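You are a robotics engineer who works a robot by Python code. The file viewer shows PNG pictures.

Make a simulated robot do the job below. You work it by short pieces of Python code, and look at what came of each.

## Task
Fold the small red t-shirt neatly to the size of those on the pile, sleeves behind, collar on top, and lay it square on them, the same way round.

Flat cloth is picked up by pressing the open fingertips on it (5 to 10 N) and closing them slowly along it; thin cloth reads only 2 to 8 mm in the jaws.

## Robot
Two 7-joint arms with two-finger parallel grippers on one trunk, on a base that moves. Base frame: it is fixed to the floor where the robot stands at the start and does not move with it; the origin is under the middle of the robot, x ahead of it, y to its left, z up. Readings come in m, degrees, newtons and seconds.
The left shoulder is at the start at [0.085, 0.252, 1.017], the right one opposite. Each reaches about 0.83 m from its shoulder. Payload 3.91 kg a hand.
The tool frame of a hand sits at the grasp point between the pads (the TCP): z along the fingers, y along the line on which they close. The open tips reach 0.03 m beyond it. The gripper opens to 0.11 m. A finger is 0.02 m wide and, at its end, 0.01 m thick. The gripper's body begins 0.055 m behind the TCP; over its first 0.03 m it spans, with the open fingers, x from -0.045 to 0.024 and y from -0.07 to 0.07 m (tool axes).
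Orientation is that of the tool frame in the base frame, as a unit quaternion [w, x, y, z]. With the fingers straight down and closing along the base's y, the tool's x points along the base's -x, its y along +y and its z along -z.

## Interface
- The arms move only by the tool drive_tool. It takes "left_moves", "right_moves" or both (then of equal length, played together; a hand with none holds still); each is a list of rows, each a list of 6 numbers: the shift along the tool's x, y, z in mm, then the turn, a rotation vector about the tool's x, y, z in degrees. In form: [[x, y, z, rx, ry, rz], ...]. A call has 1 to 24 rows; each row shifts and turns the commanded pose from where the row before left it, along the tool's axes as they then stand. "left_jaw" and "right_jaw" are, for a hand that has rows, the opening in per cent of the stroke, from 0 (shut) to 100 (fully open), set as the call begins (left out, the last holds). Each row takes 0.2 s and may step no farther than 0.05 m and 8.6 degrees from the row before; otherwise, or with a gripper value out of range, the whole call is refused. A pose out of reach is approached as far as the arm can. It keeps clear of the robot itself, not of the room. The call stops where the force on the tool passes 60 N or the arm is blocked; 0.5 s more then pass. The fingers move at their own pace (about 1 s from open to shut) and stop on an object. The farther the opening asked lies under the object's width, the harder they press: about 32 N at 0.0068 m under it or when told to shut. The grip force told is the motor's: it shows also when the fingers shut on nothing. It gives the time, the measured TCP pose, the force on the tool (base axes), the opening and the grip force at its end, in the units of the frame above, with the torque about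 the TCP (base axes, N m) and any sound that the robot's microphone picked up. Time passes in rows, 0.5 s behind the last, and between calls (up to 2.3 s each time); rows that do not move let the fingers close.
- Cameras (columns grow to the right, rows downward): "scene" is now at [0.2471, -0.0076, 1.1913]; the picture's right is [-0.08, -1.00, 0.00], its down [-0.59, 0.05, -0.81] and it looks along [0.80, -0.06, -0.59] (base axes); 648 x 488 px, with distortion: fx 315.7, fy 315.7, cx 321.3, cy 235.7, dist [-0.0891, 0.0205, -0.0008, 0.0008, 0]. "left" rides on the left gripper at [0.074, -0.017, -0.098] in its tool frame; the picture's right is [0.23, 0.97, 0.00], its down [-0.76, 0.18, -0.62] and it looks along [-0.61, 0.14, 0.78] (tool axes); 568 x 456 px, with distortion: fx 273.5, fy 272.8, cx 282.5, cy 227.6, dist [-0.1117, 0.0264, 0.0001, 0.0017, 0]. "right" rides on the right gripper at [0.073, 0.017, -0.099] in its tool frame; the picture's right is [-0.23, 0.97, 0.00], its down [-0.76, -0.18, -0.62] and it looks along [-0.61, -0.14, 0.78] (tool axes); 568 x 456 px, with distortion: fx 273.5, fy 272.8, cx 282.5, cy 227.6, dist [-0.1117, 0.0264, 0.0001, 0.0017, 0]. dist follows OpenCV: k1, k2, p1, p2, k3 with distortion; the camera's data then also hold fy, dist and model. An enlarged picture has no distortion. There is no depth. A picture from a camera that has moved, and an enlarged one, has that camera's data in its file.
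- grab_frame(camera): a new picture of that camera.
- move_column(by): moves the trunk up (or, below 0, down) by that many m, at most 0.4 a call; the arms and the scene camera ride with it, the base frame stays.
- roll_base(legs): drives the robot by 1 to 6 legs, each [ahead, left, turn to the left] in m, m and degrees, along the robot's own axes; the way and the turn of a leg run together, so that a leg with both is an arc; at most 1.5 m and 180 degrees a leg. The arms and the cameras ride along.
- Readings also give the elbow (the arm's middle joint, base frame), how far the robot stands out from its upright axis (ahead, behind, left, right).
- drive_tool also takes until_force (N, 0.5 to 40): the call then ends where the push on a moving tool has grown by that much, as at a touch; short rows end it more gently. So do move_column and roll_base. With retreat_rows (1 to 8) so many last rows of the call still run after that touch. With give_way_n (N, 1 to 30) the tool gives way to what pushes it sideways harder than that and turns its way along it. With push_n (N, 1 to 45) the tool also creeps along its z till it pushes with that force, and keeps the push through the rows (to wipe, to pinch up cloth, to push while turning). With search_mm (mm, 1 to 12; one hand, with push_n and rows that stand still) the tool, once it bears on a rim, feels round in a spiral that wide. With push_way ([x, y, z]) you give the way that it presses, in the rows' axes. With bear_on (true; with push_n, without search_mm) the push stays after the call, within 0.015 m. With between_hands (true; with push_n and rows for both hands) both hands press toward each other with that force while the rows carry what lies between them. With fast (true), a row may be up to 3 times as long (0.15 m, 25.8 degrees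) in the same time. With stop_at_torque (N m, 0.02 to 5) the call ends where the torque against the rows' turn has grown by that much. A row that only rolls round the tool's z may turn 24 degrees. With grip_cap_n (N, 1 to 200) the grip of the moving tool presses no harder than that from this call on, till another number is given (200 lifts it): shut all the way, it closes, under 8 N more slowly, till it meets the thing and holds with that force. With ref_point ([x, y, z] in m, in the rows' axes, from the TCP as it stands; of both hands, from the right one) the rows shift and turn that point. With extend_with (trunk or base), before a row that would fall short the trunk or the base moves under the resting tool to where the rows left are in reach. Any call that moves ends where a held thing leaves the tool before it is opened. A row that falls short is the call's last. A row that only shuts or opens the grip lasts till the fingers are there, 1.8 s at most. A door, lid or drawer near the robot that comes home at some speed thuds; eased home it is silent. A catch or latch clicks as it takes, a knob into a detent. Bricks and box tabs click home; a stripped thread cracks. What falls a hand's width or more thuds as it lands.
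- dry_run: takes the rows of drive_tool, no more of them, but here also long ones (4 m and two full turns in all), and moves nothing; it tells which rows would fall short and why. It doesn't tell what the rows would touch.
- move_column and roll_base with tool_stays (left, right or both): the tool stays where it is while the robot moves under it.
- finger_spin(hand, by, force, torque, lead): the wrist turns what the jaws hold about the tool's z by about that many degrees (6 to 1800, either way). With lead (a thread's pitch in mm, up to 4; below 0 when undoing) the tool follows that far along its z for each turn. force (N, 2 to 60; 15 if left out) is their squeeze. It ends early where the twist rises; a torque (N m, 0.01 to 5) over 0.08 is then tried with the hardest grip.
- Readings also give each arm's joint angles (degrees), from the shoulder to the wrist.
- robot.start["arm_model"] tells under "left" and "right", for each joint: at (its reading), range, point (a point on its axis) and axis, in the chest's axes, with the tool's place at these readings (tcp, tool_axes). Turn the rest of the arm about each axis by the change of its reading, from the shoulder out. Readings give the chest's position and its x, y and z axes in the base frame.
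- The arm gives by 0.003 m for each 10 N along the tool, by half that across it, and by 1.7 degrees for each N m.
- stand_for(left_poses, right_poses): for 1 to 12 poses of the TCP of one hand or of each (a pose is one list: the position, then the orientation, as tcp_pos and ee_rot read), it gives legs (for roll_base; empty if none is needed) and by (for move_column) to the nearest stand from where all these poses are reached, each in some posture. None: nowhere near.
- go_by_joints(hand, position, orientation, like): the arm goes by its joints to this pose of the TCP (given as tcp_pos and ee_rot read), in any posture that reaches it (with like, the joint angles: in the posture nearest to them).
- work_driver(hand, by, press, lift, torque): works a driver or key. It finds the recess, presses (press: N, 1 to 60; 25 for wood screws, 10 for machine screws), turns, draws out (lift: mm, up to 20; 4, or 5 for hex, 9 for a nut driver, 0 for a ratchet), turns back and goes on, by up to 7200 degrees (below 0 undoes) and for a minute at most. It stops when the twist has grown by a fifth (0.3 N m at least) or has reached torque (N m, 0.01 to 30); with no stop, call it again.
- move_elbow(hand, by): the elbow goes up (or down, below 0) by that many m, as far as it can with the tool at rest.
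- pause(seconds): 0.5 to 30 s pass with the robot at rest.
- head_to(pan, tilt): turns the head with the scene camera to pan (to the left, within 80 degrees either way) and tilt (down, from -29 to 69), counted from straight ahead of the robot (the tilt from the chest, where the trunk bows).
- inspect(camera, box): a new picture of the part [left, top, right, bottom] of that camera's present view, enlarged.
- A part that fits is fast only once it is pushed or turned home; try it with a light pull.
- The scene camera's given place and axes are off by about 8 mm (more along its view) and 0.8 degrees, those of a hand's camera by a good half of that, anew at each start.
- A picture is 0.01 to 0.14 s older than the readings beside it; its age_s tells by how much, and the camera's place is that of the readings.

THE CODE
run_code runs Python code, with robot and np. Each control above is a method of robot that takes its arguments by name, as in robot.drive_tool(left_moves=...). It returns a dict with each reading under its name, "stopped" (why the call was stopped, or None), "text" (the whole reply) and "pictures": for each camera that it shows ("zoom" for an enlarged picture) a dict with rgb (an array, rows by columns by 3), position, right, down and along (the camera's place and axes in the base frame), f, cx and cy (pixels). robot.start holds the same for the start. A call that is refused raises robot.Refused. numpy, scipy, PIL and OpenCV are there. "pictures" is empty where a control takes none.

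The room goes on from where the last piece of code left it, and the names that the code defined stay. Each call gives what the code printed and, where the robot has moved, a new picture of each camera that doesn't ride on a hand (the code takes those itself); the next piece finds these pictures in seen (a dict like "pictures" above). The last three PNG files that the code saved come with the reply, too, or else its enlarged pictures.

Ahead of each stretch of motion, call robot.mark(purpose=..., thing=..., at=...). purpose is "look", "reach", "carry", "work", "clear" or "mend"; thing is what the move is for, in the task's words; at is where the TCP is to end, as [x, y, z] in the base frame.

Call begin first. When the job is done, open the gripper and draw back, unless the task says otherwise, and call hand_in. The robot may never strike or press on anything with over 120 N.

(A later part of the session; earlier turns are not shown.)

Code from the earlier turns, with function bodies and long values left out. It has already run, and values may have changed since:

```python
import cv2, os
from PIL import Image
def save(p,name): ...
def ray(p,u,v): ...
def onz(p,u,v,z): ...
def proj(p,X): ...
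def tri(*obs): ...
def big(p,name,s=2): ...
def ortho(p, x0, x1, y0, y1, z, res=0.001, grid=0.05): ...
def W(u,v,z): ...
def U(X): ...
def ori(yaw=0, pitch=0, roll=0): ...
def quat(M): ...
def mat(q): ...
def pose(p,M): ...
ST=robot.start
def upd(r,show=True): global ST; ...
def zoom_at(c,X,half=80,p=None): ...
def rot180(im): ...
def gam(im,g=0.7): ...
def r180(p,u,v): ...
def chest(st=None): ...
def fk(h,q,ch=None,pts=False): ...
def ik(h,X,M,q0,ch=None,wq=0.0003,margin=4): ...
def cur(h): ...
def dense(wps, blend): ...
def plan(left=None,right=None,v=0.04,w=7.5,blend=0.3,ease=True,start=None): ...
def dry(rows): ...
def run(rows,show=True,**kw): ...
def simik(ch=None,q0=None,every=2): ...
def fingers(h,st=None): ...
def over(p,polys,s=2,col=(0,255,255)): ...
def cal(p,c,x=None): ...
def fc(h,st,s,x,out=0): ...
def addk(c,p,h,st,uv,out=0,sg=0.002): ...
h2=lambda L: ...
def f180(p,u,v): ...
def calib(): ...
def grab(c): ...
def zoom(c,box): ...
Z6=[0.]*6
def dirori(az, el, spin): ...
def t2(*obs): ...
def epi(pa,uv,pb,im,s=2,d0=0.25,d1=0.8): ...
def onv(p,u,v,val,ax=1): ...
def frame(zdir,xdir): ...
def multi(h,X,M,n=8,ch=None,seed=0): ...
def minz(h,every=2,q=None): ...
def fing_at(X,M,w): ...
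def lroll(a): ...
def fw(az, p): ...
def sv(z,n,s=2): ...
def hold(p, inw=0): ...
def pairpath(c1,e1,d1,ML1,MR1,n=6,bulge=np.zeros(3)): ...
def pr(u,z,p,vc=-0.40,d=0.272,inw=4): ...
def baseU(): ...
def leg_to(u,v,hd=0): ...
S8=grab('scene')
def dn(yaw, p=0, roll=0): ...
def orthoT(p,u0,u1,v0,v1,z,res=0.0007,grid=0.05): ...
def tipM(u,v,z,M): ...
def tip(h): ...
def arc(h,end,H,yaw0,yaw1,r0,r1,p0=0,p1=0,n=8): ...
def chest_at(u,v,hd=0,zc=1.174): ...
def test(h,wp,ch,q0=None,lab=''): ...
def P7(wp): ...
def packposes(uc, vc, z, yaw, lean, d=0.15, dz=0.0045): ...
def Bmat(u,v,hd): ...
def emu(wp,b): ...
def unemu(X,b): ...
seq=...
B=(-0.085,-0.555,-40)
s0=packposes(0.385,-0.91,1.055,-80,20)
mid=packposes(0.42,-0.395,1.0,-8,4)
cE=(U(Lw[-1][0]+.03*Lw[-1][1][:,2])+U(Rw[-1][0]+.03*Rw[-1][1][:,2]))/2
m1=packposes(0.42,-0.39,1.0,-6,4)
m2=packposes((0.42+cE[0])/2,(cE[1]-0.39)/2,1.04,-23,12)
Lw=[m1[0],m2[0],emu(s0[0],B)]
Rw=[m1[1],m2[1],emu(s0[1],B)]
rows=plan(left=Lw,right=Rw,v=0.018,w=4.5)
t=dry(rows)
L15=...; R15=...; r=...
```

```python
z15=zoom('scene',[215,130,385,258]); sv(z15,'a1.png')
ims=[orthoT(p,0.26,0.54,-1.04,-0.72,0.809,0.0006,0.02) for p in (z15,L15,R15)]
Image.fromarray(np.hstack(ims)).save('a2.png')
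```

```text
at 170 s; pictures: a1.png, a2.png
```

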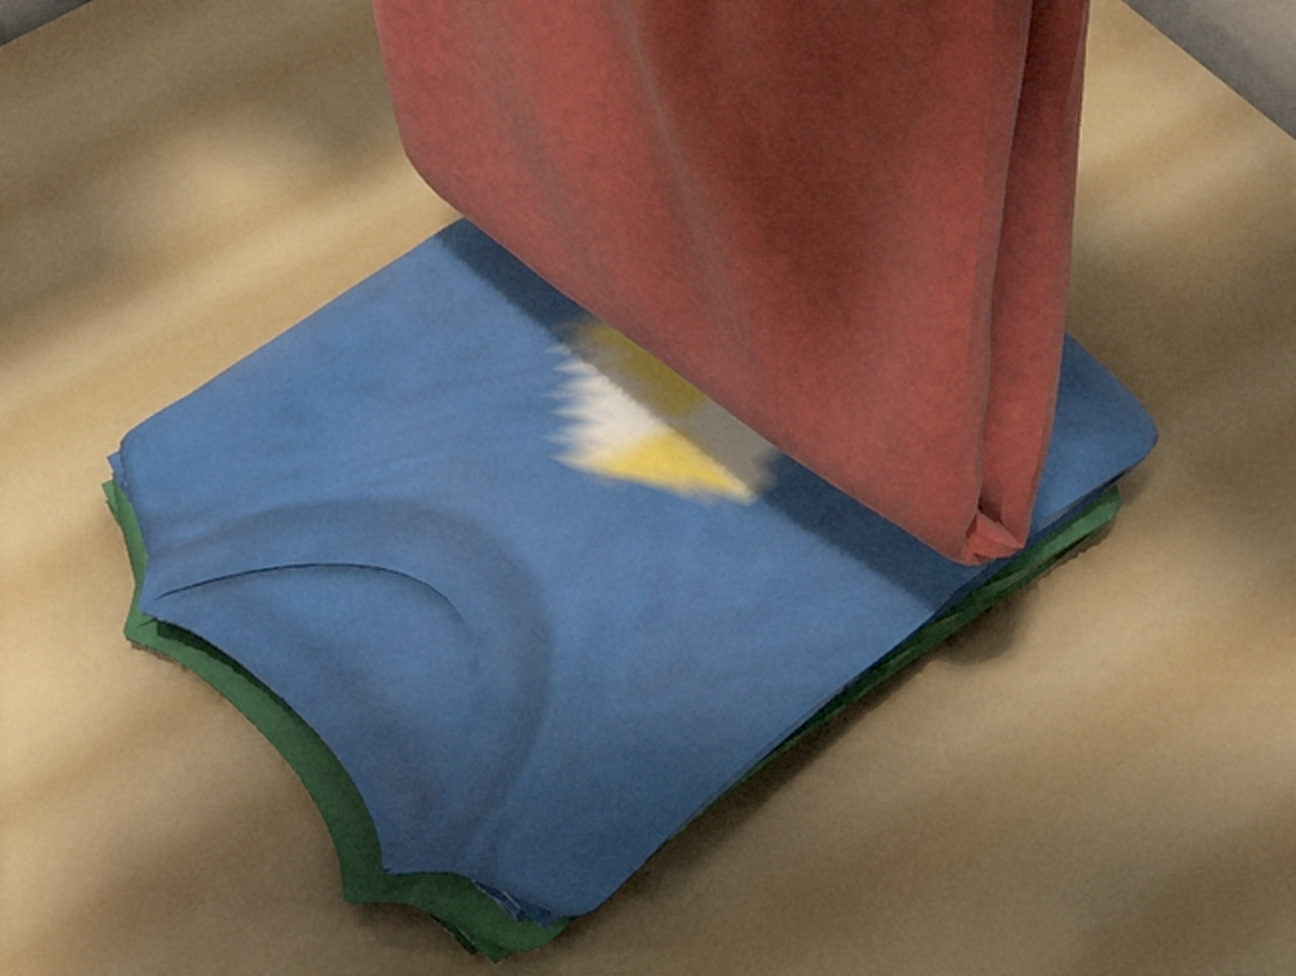

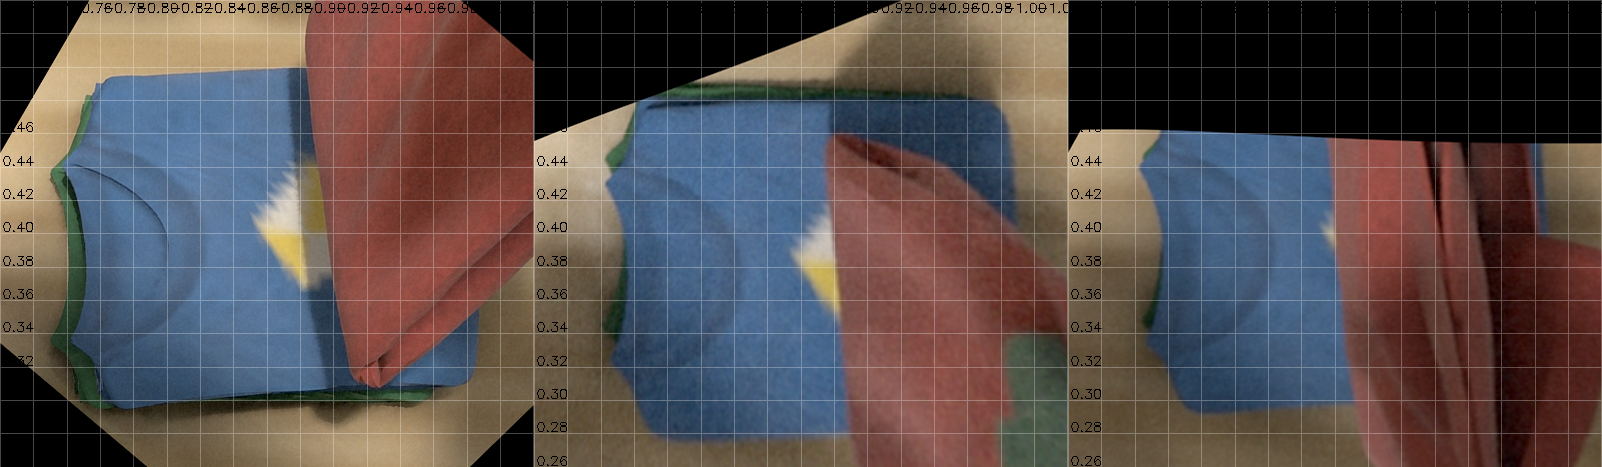

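```python
print('far low',tri((z15,205,80),(L15,335/1.5,92/1.5)), U(tri((z15,205,80),(L15,335/1.5,92/1.5))[0]))
print('near low',onv(z15,495,280,0.295,0),onv(z15,495,280,0.285,0))
s1=packposes(0.391,-0.995,1.02,-88,27,d=0.151)
rows=plan(left=[s1[0]],right=[s1[1]],v=0.014,w=3); t=dry(rows); simik()
if 'every row' in t:
    robot.mark(purpose='carry',thing='folded small red t-shirt',at=list(W(0.387,-0.80,0.85)))
    r=run(rows); print(U(ST['right_elbow']))
    z16=zoom('scene',[215,100,415,250]); sv(z16,'a1.png'); L16=grab('left');R16=grab('right')
    Image.fromarray(gam(cv2.resize(np.hstack([L16['rgb'],R16['rgb']]),None,fx=1.5,fy=1.5))).save('a2.png')
    Image.fromarray(np.hstack([orthoT(p,0.26,0.54,-1.06,-0.72,0.815,0.0006,0.02) for p in (z16,L16,R16)])).save('a3.png')
```

```text
far low (array([ 1.0845, -0.4749,  0.8698]), [0.0069, 0.0069]) [ 0.4716 -0.8833  0.8698]
near low [ 0.295  -0.9218  0.839 ] [ 0.285 -0.911  0.859]
9 rows: every row is in reach
left q [111.   6. -68.  45. -98.  77.  78.] worst [0.    0.002] elbow [ 0.3818 -0.6053  1.1599]
right q [ 130.   13. -104.   85.  -99.   91.   28.] worst [0. 0.] elbow [ 0.0168 -1.0237  1.2511]
t=172.9 stopped=None
 left U=[ 0.4682 -0.9789  1.0517] F=[-0.9, -0.3, -0.6] w=0.0061 g=9.3 q=[111.1, 5.6, -68.3, 45.0, -98.0, 77.5, 77.4]
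 right U=[ 0.3127 -0.9849  1.0466] F=[1.5, 0.5, 0.9] w=0.0067 g=21.4 q=[129.8, 13.0, -103.4, 85.1, -99.3, 91.2, 28.3]
["left joints allow a turn about the tool's z of: [250.0, -90.0]", "right joints allow a turn about the tool's z of: [150.0, -200.0]"]
[ 0.0159 -1.0244  1.2499]
at 173 s; pictures: scene, a1.png, a2.png, a3.png
```

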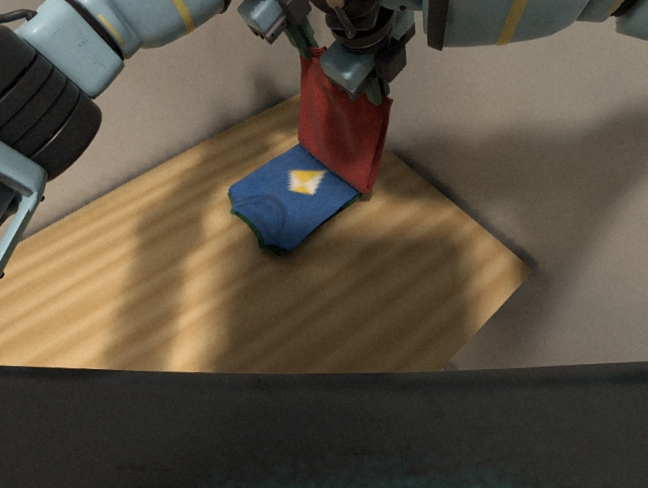

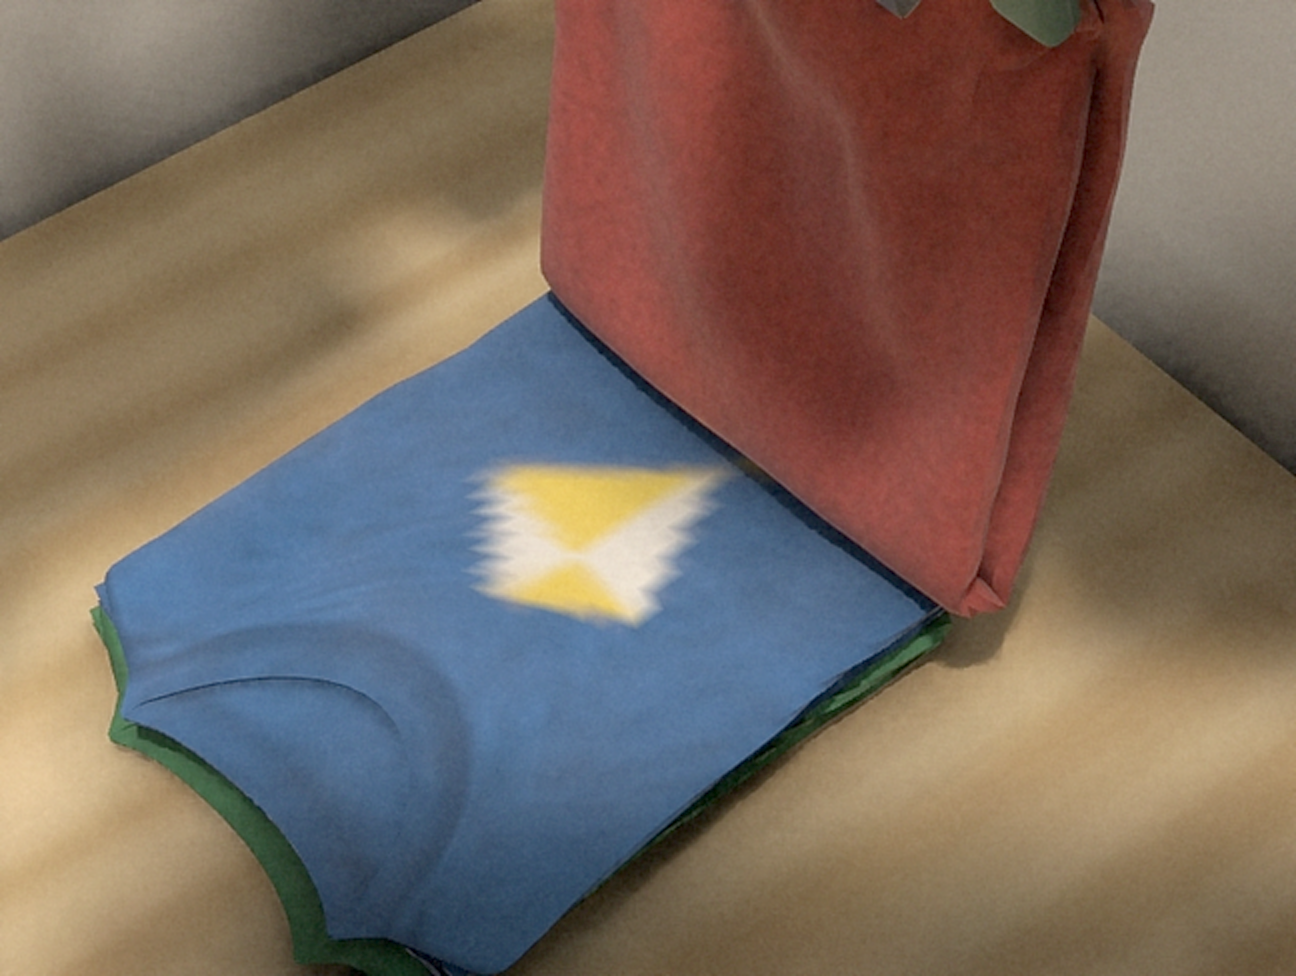

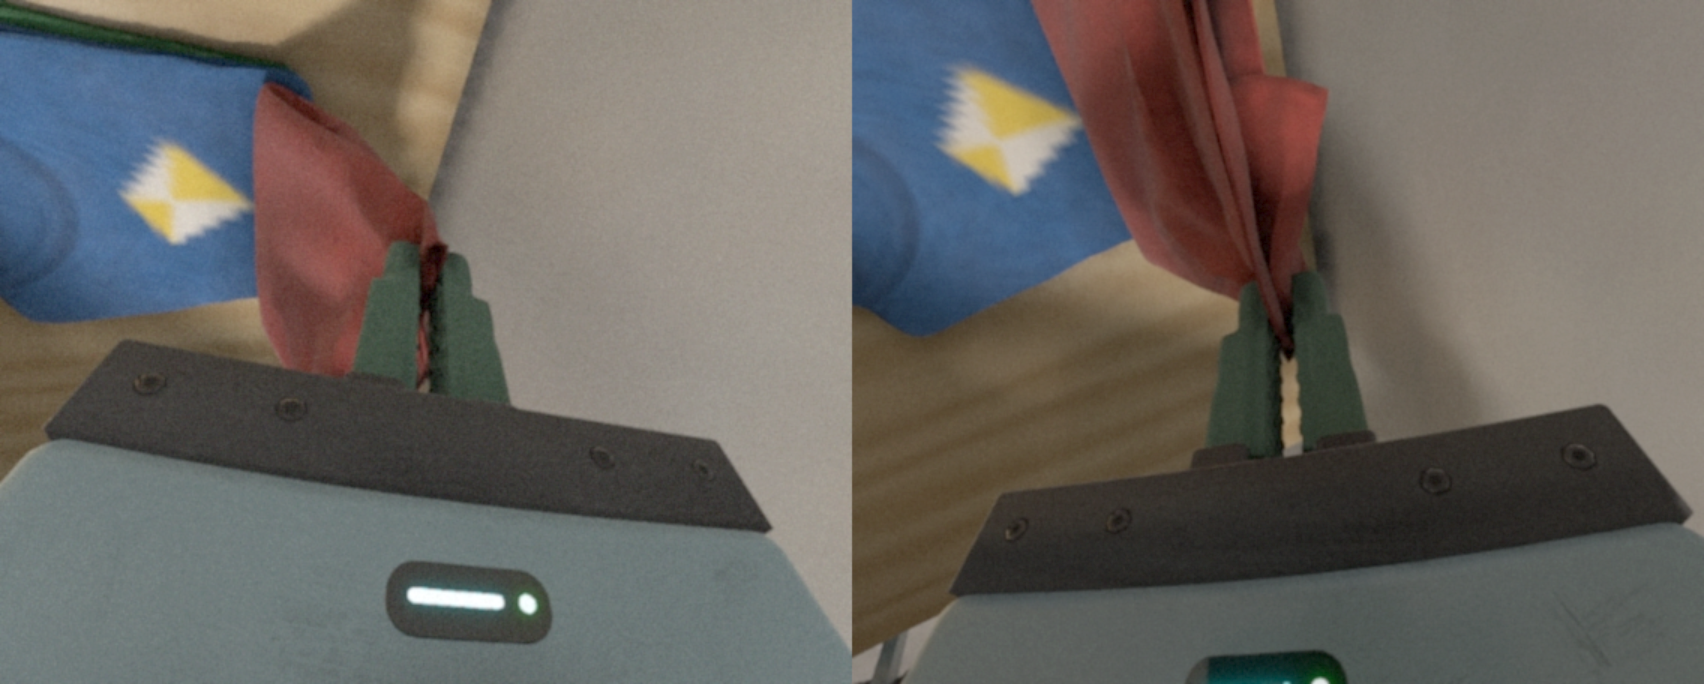

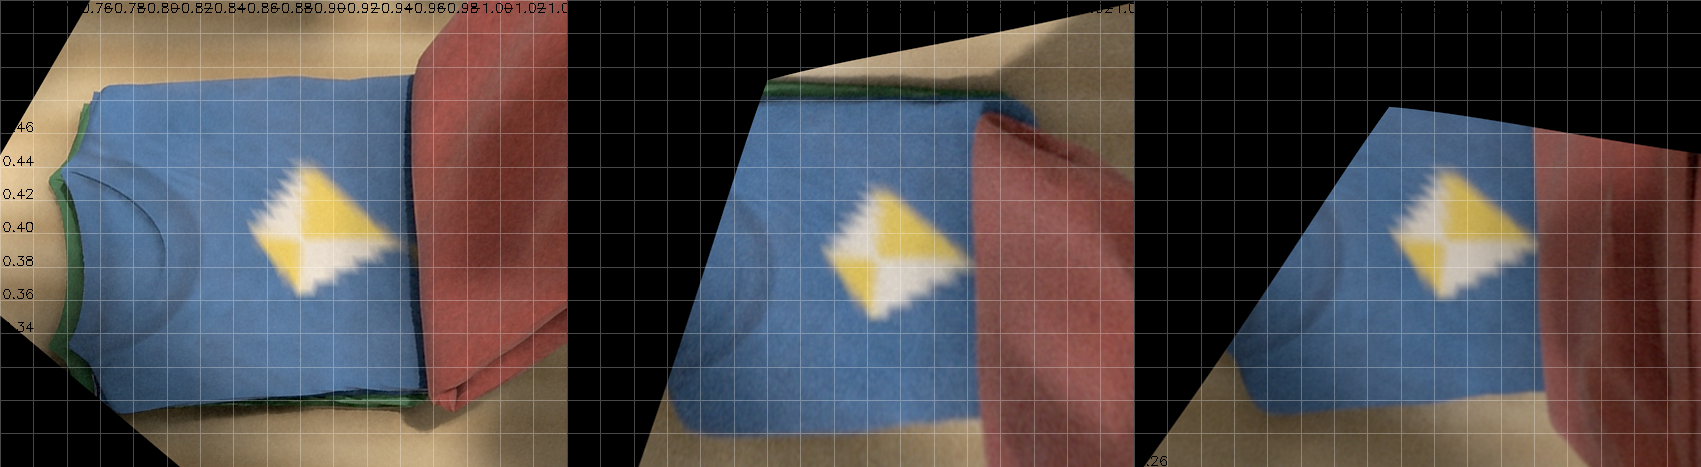

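```python
seq=[packposes(0.400,-1.011,1.022,-88,28,d=0.151),packposes(0.400,-0.997,0.998,-88,29,d=0.151),packposes(0.399,-0.94,0.968,-88,32,d=0.151),packposes(0.397,-0.885,0.925,-88,36,d=0.151),packposes(0.395,-0.84,0.872,-88,40,d=0.151),packposes(0.394,-0.818,0.834,-88,42,d=0.151)]
rows=plan(left=[s[0] for s in seq],right=[s[1] for s in seq],v=0.016,w=3,blend=0.2); t=dry(rows); simik()
print(np.array([U(p+0.03*m[:,2]) for p,m in plan.poses['right']]))
```

```text
20 rows: every row is in reach
left q [  78.   45.  -67.   95. -106.   46.   81.] worst [0.    0.003] elbow [ 0.423  -0.3656  1.0266]
right q [ 111.  -18. -119.   77. -113.   95.   57.] worst [0.    0.001] elbow [ 0.1178 -0.8816  1.138 ]
[[ 0.3153 -0.9984  1.0199]
 [ 0.3194 -1.0051  1.0208]
 [ 0.3245 -1.0094  1.0147]
 [ 0.3245 -1.0015  1.0015]
 [ 0.3244 -0.9893  0.9926]
 [ 0.3241 -0.9758  0.9854]
 [ 0.3239 -0.9623  0.9783]
 [ 0.3236 -0.9489  0.9711]
 [ 0.3233 -0.9362  0.9628]
 [ 0.3229 -0.9241  0.9535]
 [ 0.3224 -0.9122  0.9442]
 [ 0.322  -0.9002  0.9348]
 [ 0.3216 -0.8887  0.925 ]
 [ 0.3211 -0.8783  0.914 ]
 [ 0.3207 -0.8685  0.9024]
 [ 0.3203 -0.8587  0.8908]
 [ 0.3198 -0.8489  0.8792]
 [ 0.3194 -0.8398  0.867 ]
 [ 0.3191 -0.8321  0.8538]
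 [ 0.3187 -0.8245  0.8406]
 [ 0.3185 -0.8206  0.834 ]]
at 173 s; pictures: scene
```

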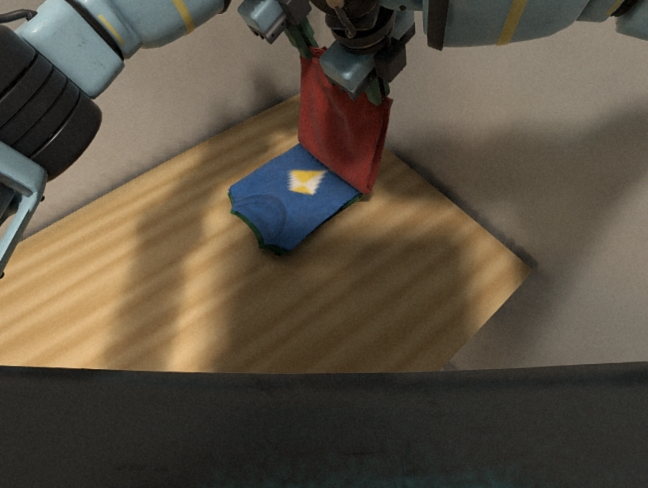

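```python
s_0=packposes(0.400,-1.013,1.024,-88,28,d=0.151)
rowsA=plan(left=[s_0[0]],right=[s_0[1]],v=0.009,ease=False); st={h:plan.poses[h][-1] for h in plan.poses}
seq2=[packposes(0.400,-1.003,1.0,-88,29,d=0.151)]+seq[2:]
rowsB=plan(left=[s[0] for s in seq2],right=[s[1] for s in seq2],v=0.016,w=3,blend=0.2,start=st)
rows={k:rowsA[k]+[Z6]+rowsB[k] for k in rowsA}; t=robot.dry_run(**rows)['text']; print(len(rows['left_moves']),t)
if 'every row' in t:
    r=run(rows); print(U(ST['right_elbow']),tip('left'),tip('right'))
    z16=zoom('scene',[200,120,400,270]); sv(z16,'a1.png'); L16=grab('left');R16=grab('right')
    Image.fromarray(gam(cv2.resize(np.hstack([L16['rgb'],R16['rgb']]),None,fx=1.5,fy=1.5))).save('a2.png')
    Image.fromarray(orthoT(z16,0.26,0.54,-1.06,-0.72,0.825,0.0004,0.02)).save('a3.png')
```

```text
23 every row is in reach
t=178.6 stopped=None
 left U=[ 0.4704 -0.7955  0.8612] F=[-0.4, -0.3, 1.0] w=0.0064 g=10.6 q=[77.7, 45.3, -67.0, 94.9, -106.4, 46.3, 81.7]
 right U=[ 0.3146 -0.8013  0.8565] F=[2.1, -0.3, 3.0] w=0.0067 g=21.6 q=[108.5, -16.4, -115.1, 77.7, -117.6, 98.6, 55.7]
["left joints allow a turn about the tool's z of: [260.0, -130.0]", "right joints allow a turn about the tool's z of: [130.0, 0.0]"]
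[ 0.1142 -0.8896  1.123 ] [ 0.4691 -0.8156  0.839 ] [ 0.3174 -0.8213  0.8343]
at 179 s; pictures: scene, a1.png, a2.png, a3.png
```

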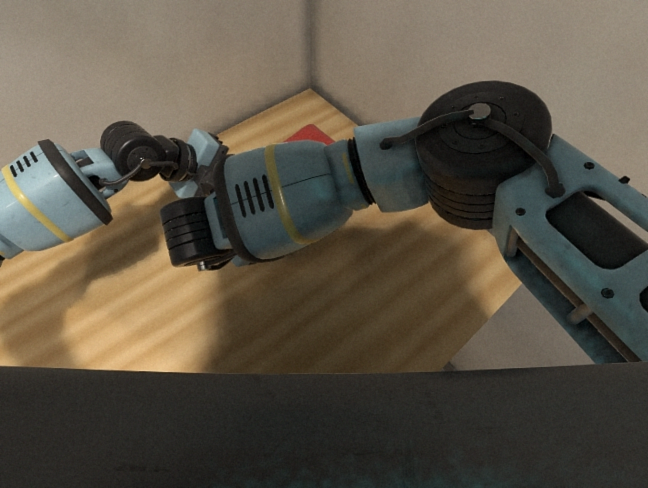

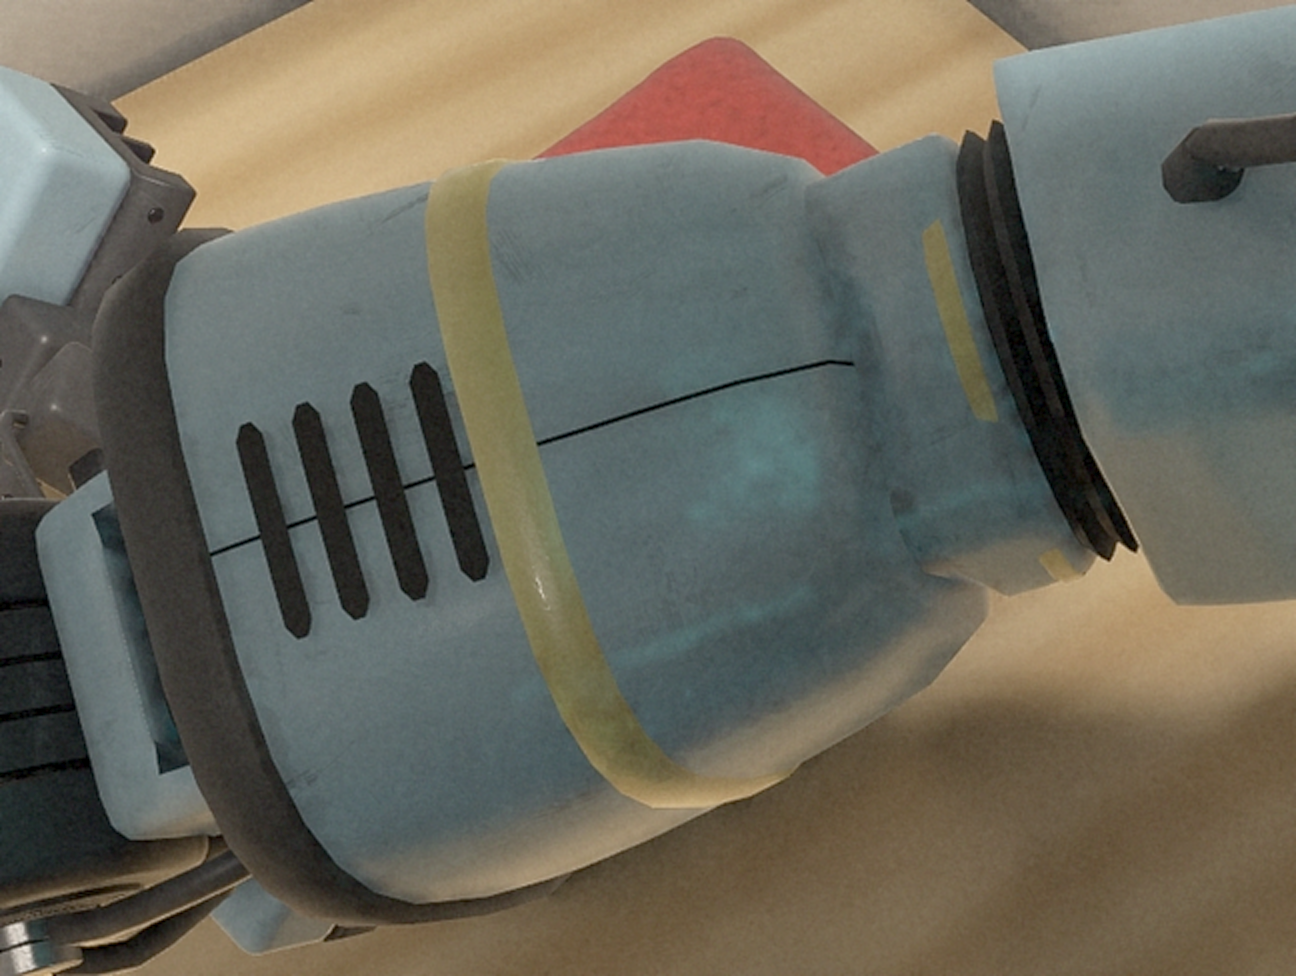

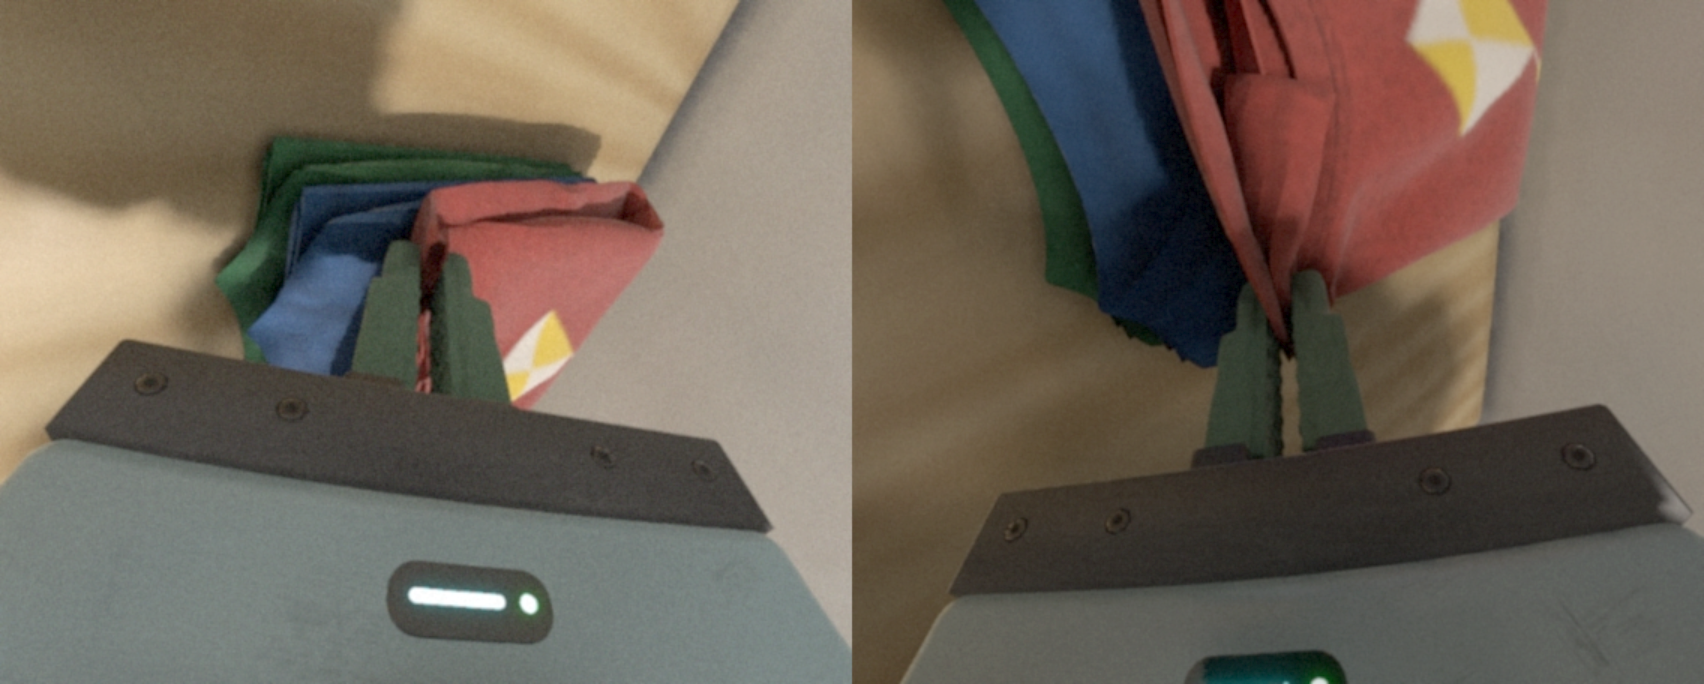

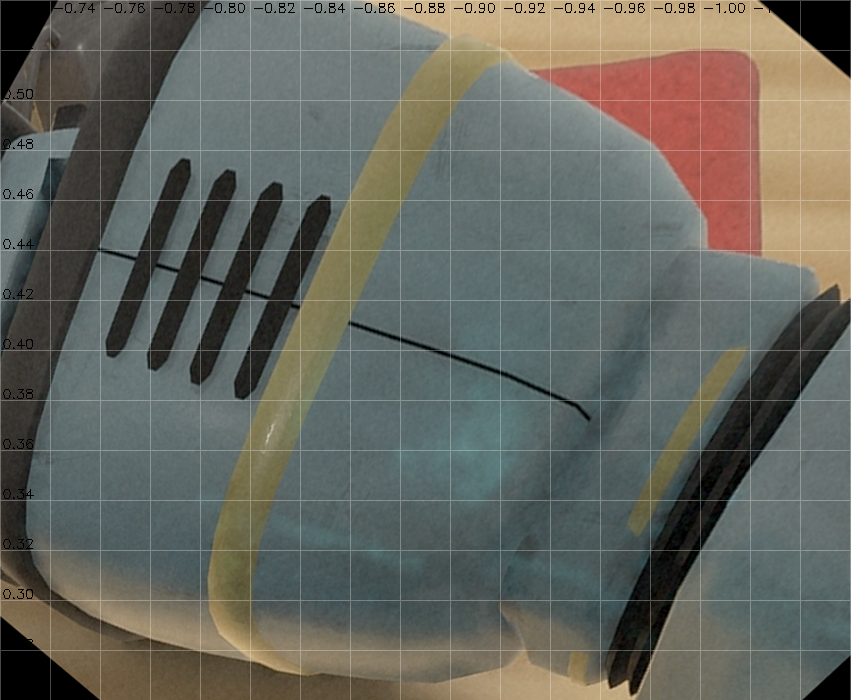

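```python
zL=zoom('left',[150,70,470,290]); zR=zoom('right',[100,0,480,280]); sv(zL,'a1.png'); sv(zR,'a2.png')
X,e=tri((L16,662/1.5,227/1.5),(z16,725/2,38/2)); print('red far corner',U(X),e)
for n,uv,z in (('red low corner',(637,183),0.825),('red low corner',(637,183),0.83),('blue corner',(595,179),0.812),('blue sh',(303,187),0.805),('red sh',(432,192),0.835),('blue tip',(250,328),0.812),('green tip',(217,277),0.79)):
    print(n,U(onz(L16,uv[0]/1.5,uv[1]/1.5,z)))
for n,uv,z in (('red near corner',(1515-852,210),0.84),('blue near tip',(1099-852,303),0.812),('kite c',(1470-852,40),0.845),('kite c',(1470-852,40),0.835)):
    print(n,U(onz(R16,uv[0]/1.5,uv[1]/1.5,z)))
X,e=tri((L16,535/1.5,362/1.5),(R16,(1470-852)/1.5,40/1.5));print('kite centre',U(X),e)
```

```text
red far corner [ 0.4797 -0.9923  0.8621] [0.001, 0.001]
red low corner [ 0.4891 -1.0198  0.825 ]
red low corner [ 0.492  -1.0038  0.83  ]
blue corner [ 0.4863 -0.9816  0.812 ]
blue sh [ 0.487  -0.7833  0.805 ]
red sh [ 0.4974 -0.811   0.835 ]
blue tip [ 0.4384 -0.7624  0.812 ]
green tip [ 0.447  -0.7593  0.79  ]
red near corner [ 0.2942 -1.0043  0.84  ]
blue near tip [ 0.3386 -0.7661  0.812 ]
kite c [ 0.3887 -0.9326  0.845 ]
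kite c [ 0.3891 -0.9525  0.835 ]
kite centre [ 0.3893 -0.9199  0.8554] [0.0037, 0.0037]
at 179 s; pictures: a1.png, a2.png
```

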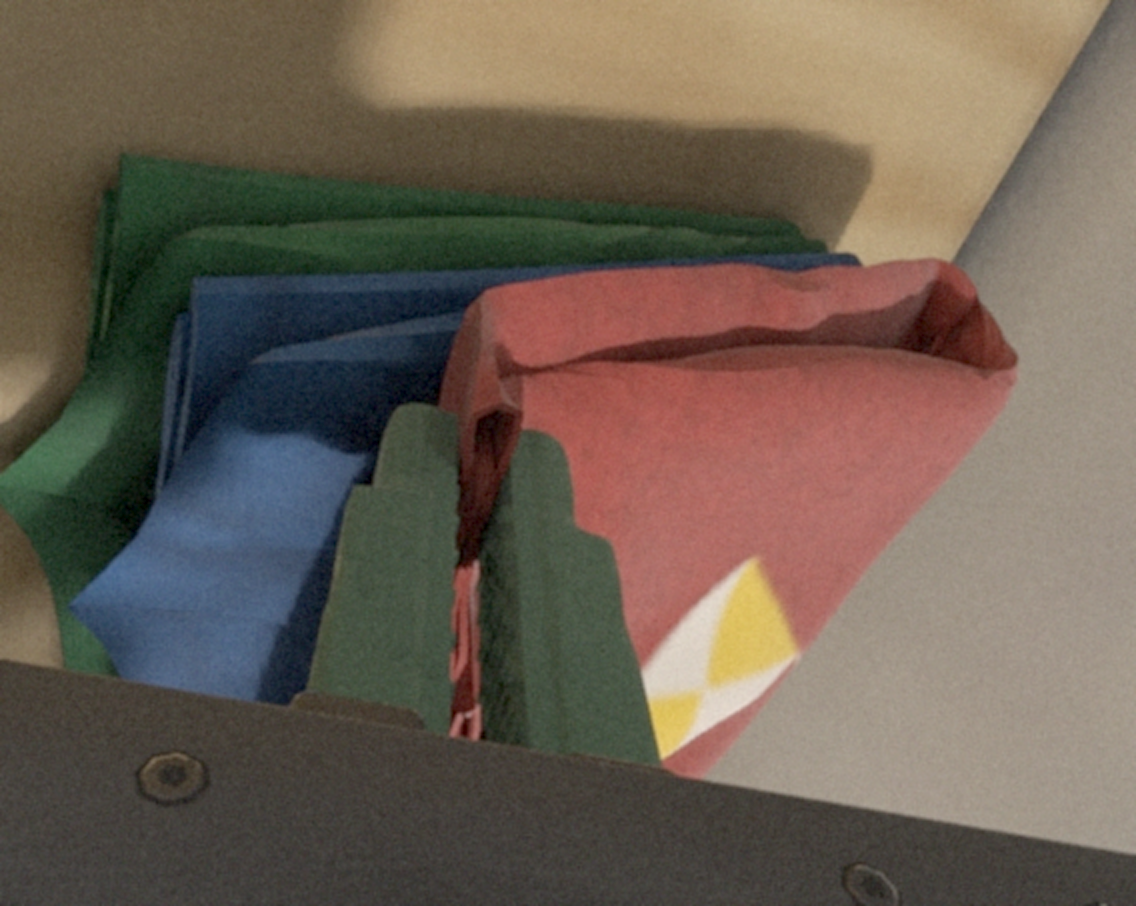

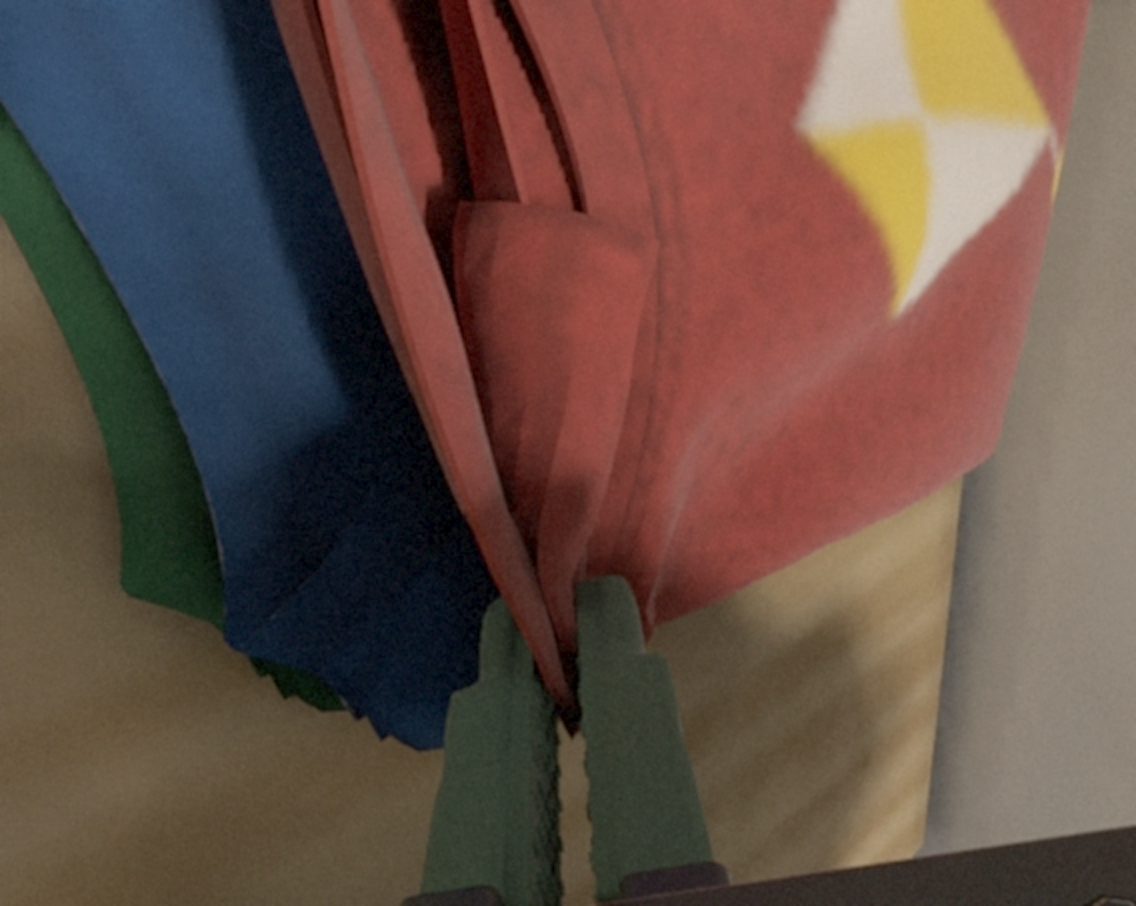

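```python
a1=packposes(0.394,-0.778,0.838,-88,36,d=0.151); a2=packposes(0.394,-0.742,0.852,-88,27,d=0.153)
Lw=[a1[0],a2[0],tipM(0.48,-0.68,0.95,dn(182,5,-35))]; Rw=[a1[1],a2[1],tipM(0.19,-0.83,0.96,dn(175,0,-8))]
rows=plan(left=Lw,right=Rw,v=0.02,w=4,blend=0.15); t=dry(rows); simik()
if 'every row' in t:
    robot.mark(purpose='clear',thing='folded small red t-shirt',at=list(Lw[-1][0]))
    r=run({k:[Z6]*2+v for k,v in rows.items()},left_jaw=22,right_jaw=22); print(U(ST['right_elbow']))
    z17=zoom('scene',[200,120,400,270]); sv(z17,'a1.png'); L17=grab('left');R17=grab('right')
    Image.fromarray(gam(cv2.resize(np.hstack([L17['rgb'],R17['rgb']]),None,fx=1.5,fy=1.5))).save('a2.png')
    Image.fromarray(orthoT(z17,0.26,0.54,-1.06,-0.72,0.84,0.0004,0.02)).save('a3.png')
```

```text
15 rows: every row is in reach
left q [  85.   69.  -62.  119. -102.   60.   91.] worst [0.    0.001] elbow [ 0.4152 -0.2498  1.1073]
right q [114.  17. -87. 116. -93.  99.  64.] worst [0.    0.001] elbow [ 0.0065 -1.0472  1.1649]
t=187.4 stopped=None
 left U=[ 0.4778 -0.6638  0.9733] F=[-0.6, -0.1, -0.5] w=0.0246 g=0.1 q=[84.2, 68.7, -61.7, 119.0, -102.6, 60.2, 91.4]
 right U=[ 0.1896 -0.8248  0.9889] F=[0.1, 0.4, 0.3] w=0.0246 g=0.0 q=[116.2, 17.3, -90.0, 116.2, -92.0, 96.3, 64.4]
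["left joints allow a turn about the tool's z of: [260.0, -80.0]", "right joints allow a turn about the tool's z of: [110.0, -230.0]"]
[ 0.0053 -1.0478  1.1782]
at 187 s; pictures: scene, a1.png, a2.png, a3.png
```

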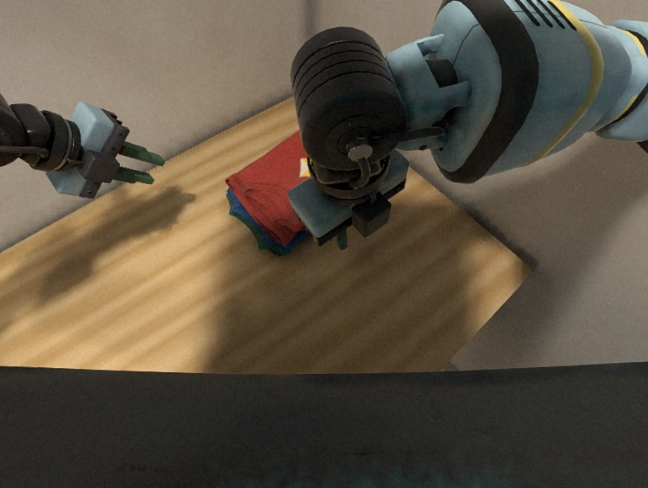

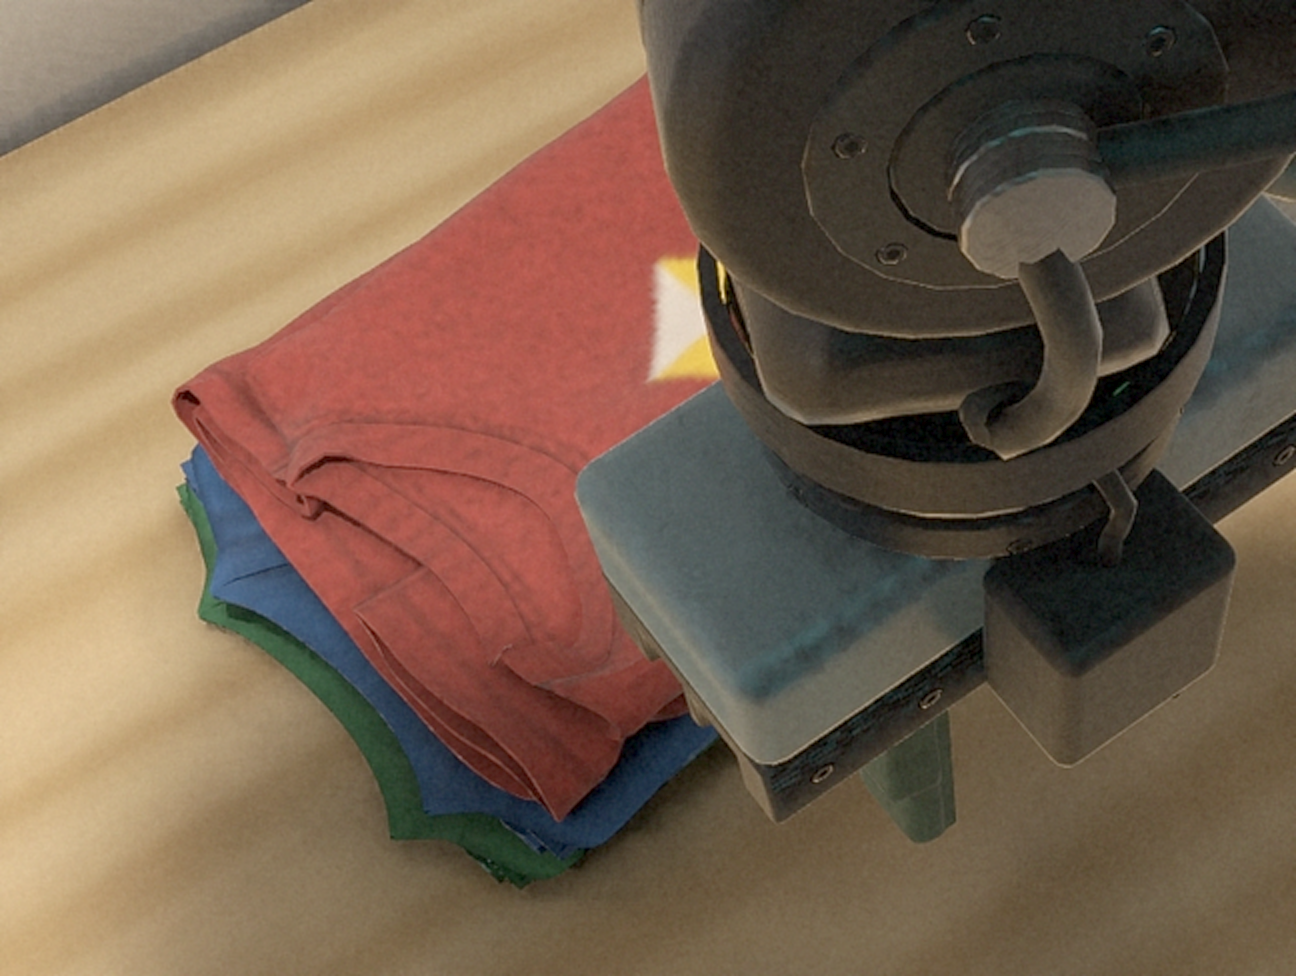

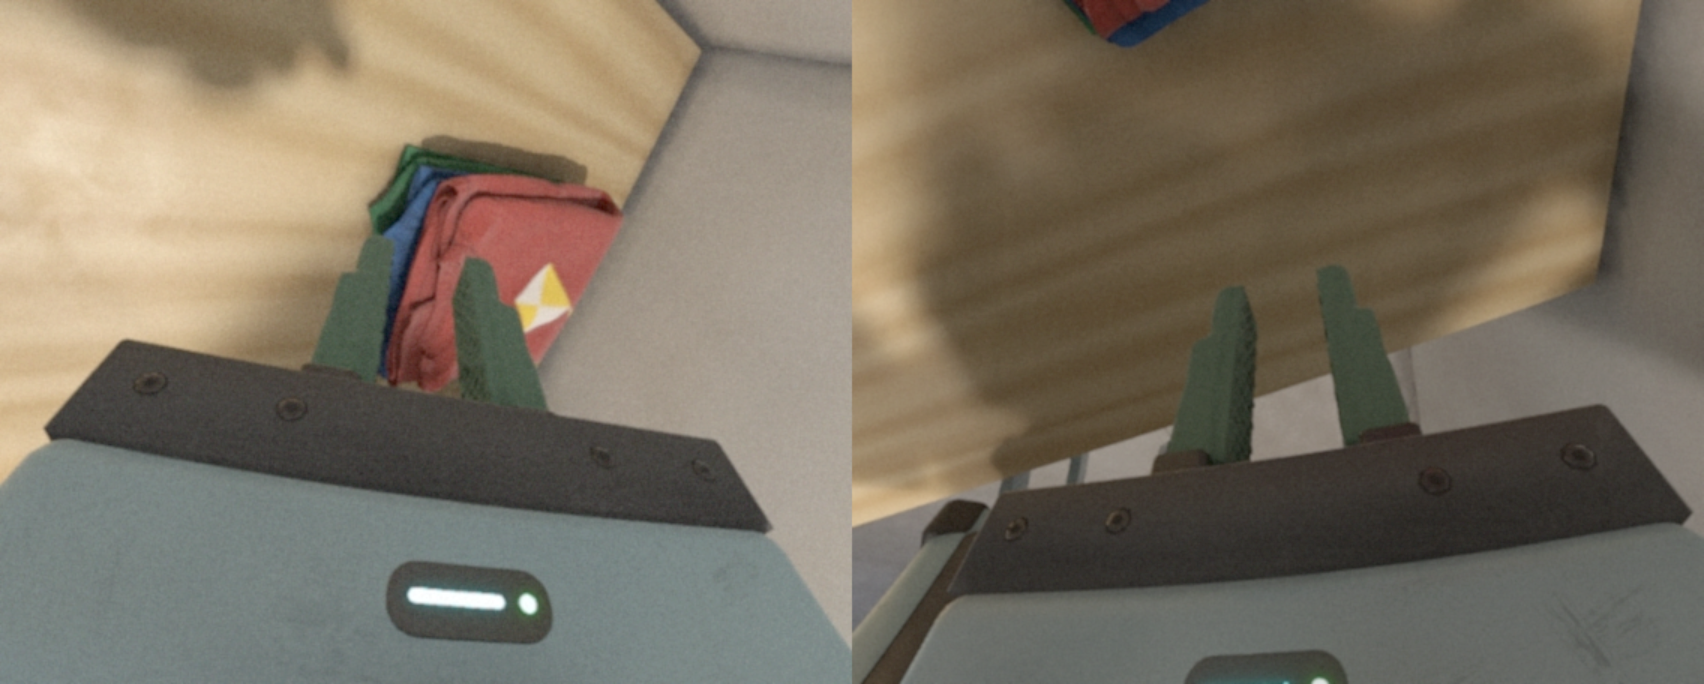

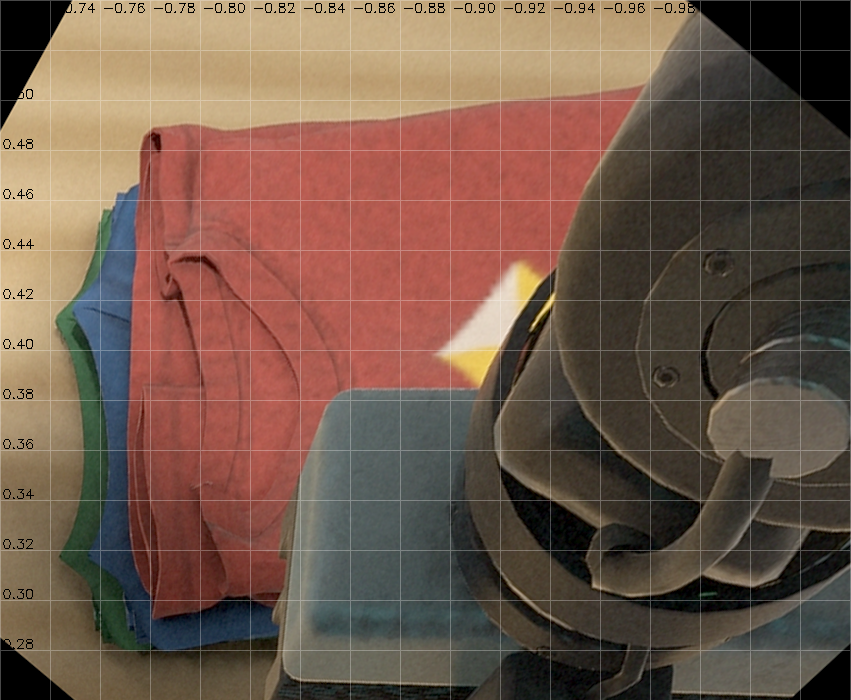

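```python
zA=zoom('scene',[220,170,320,250]); zL=zoom('left',[235,90,425,265])
Image.fromarray(gam(cv2.resize(zA['rgb'],None,fx=2,fy=2,interpolation=cv2.INTER_CUBIC),0.6)).save('a1.png'); sv(zL,'a2.png')
zB=zoom('scene',[255,205,310,250]); Image.fromarray(gam(cv2.resize(zB['rgb'],None,fx=2,fy=2,interpolation=cv2.INTER_CUBIC),0.6)).save('a3.png')
```

```text
at 187 s; pictures: a1.png, a2.png, a3.png
```

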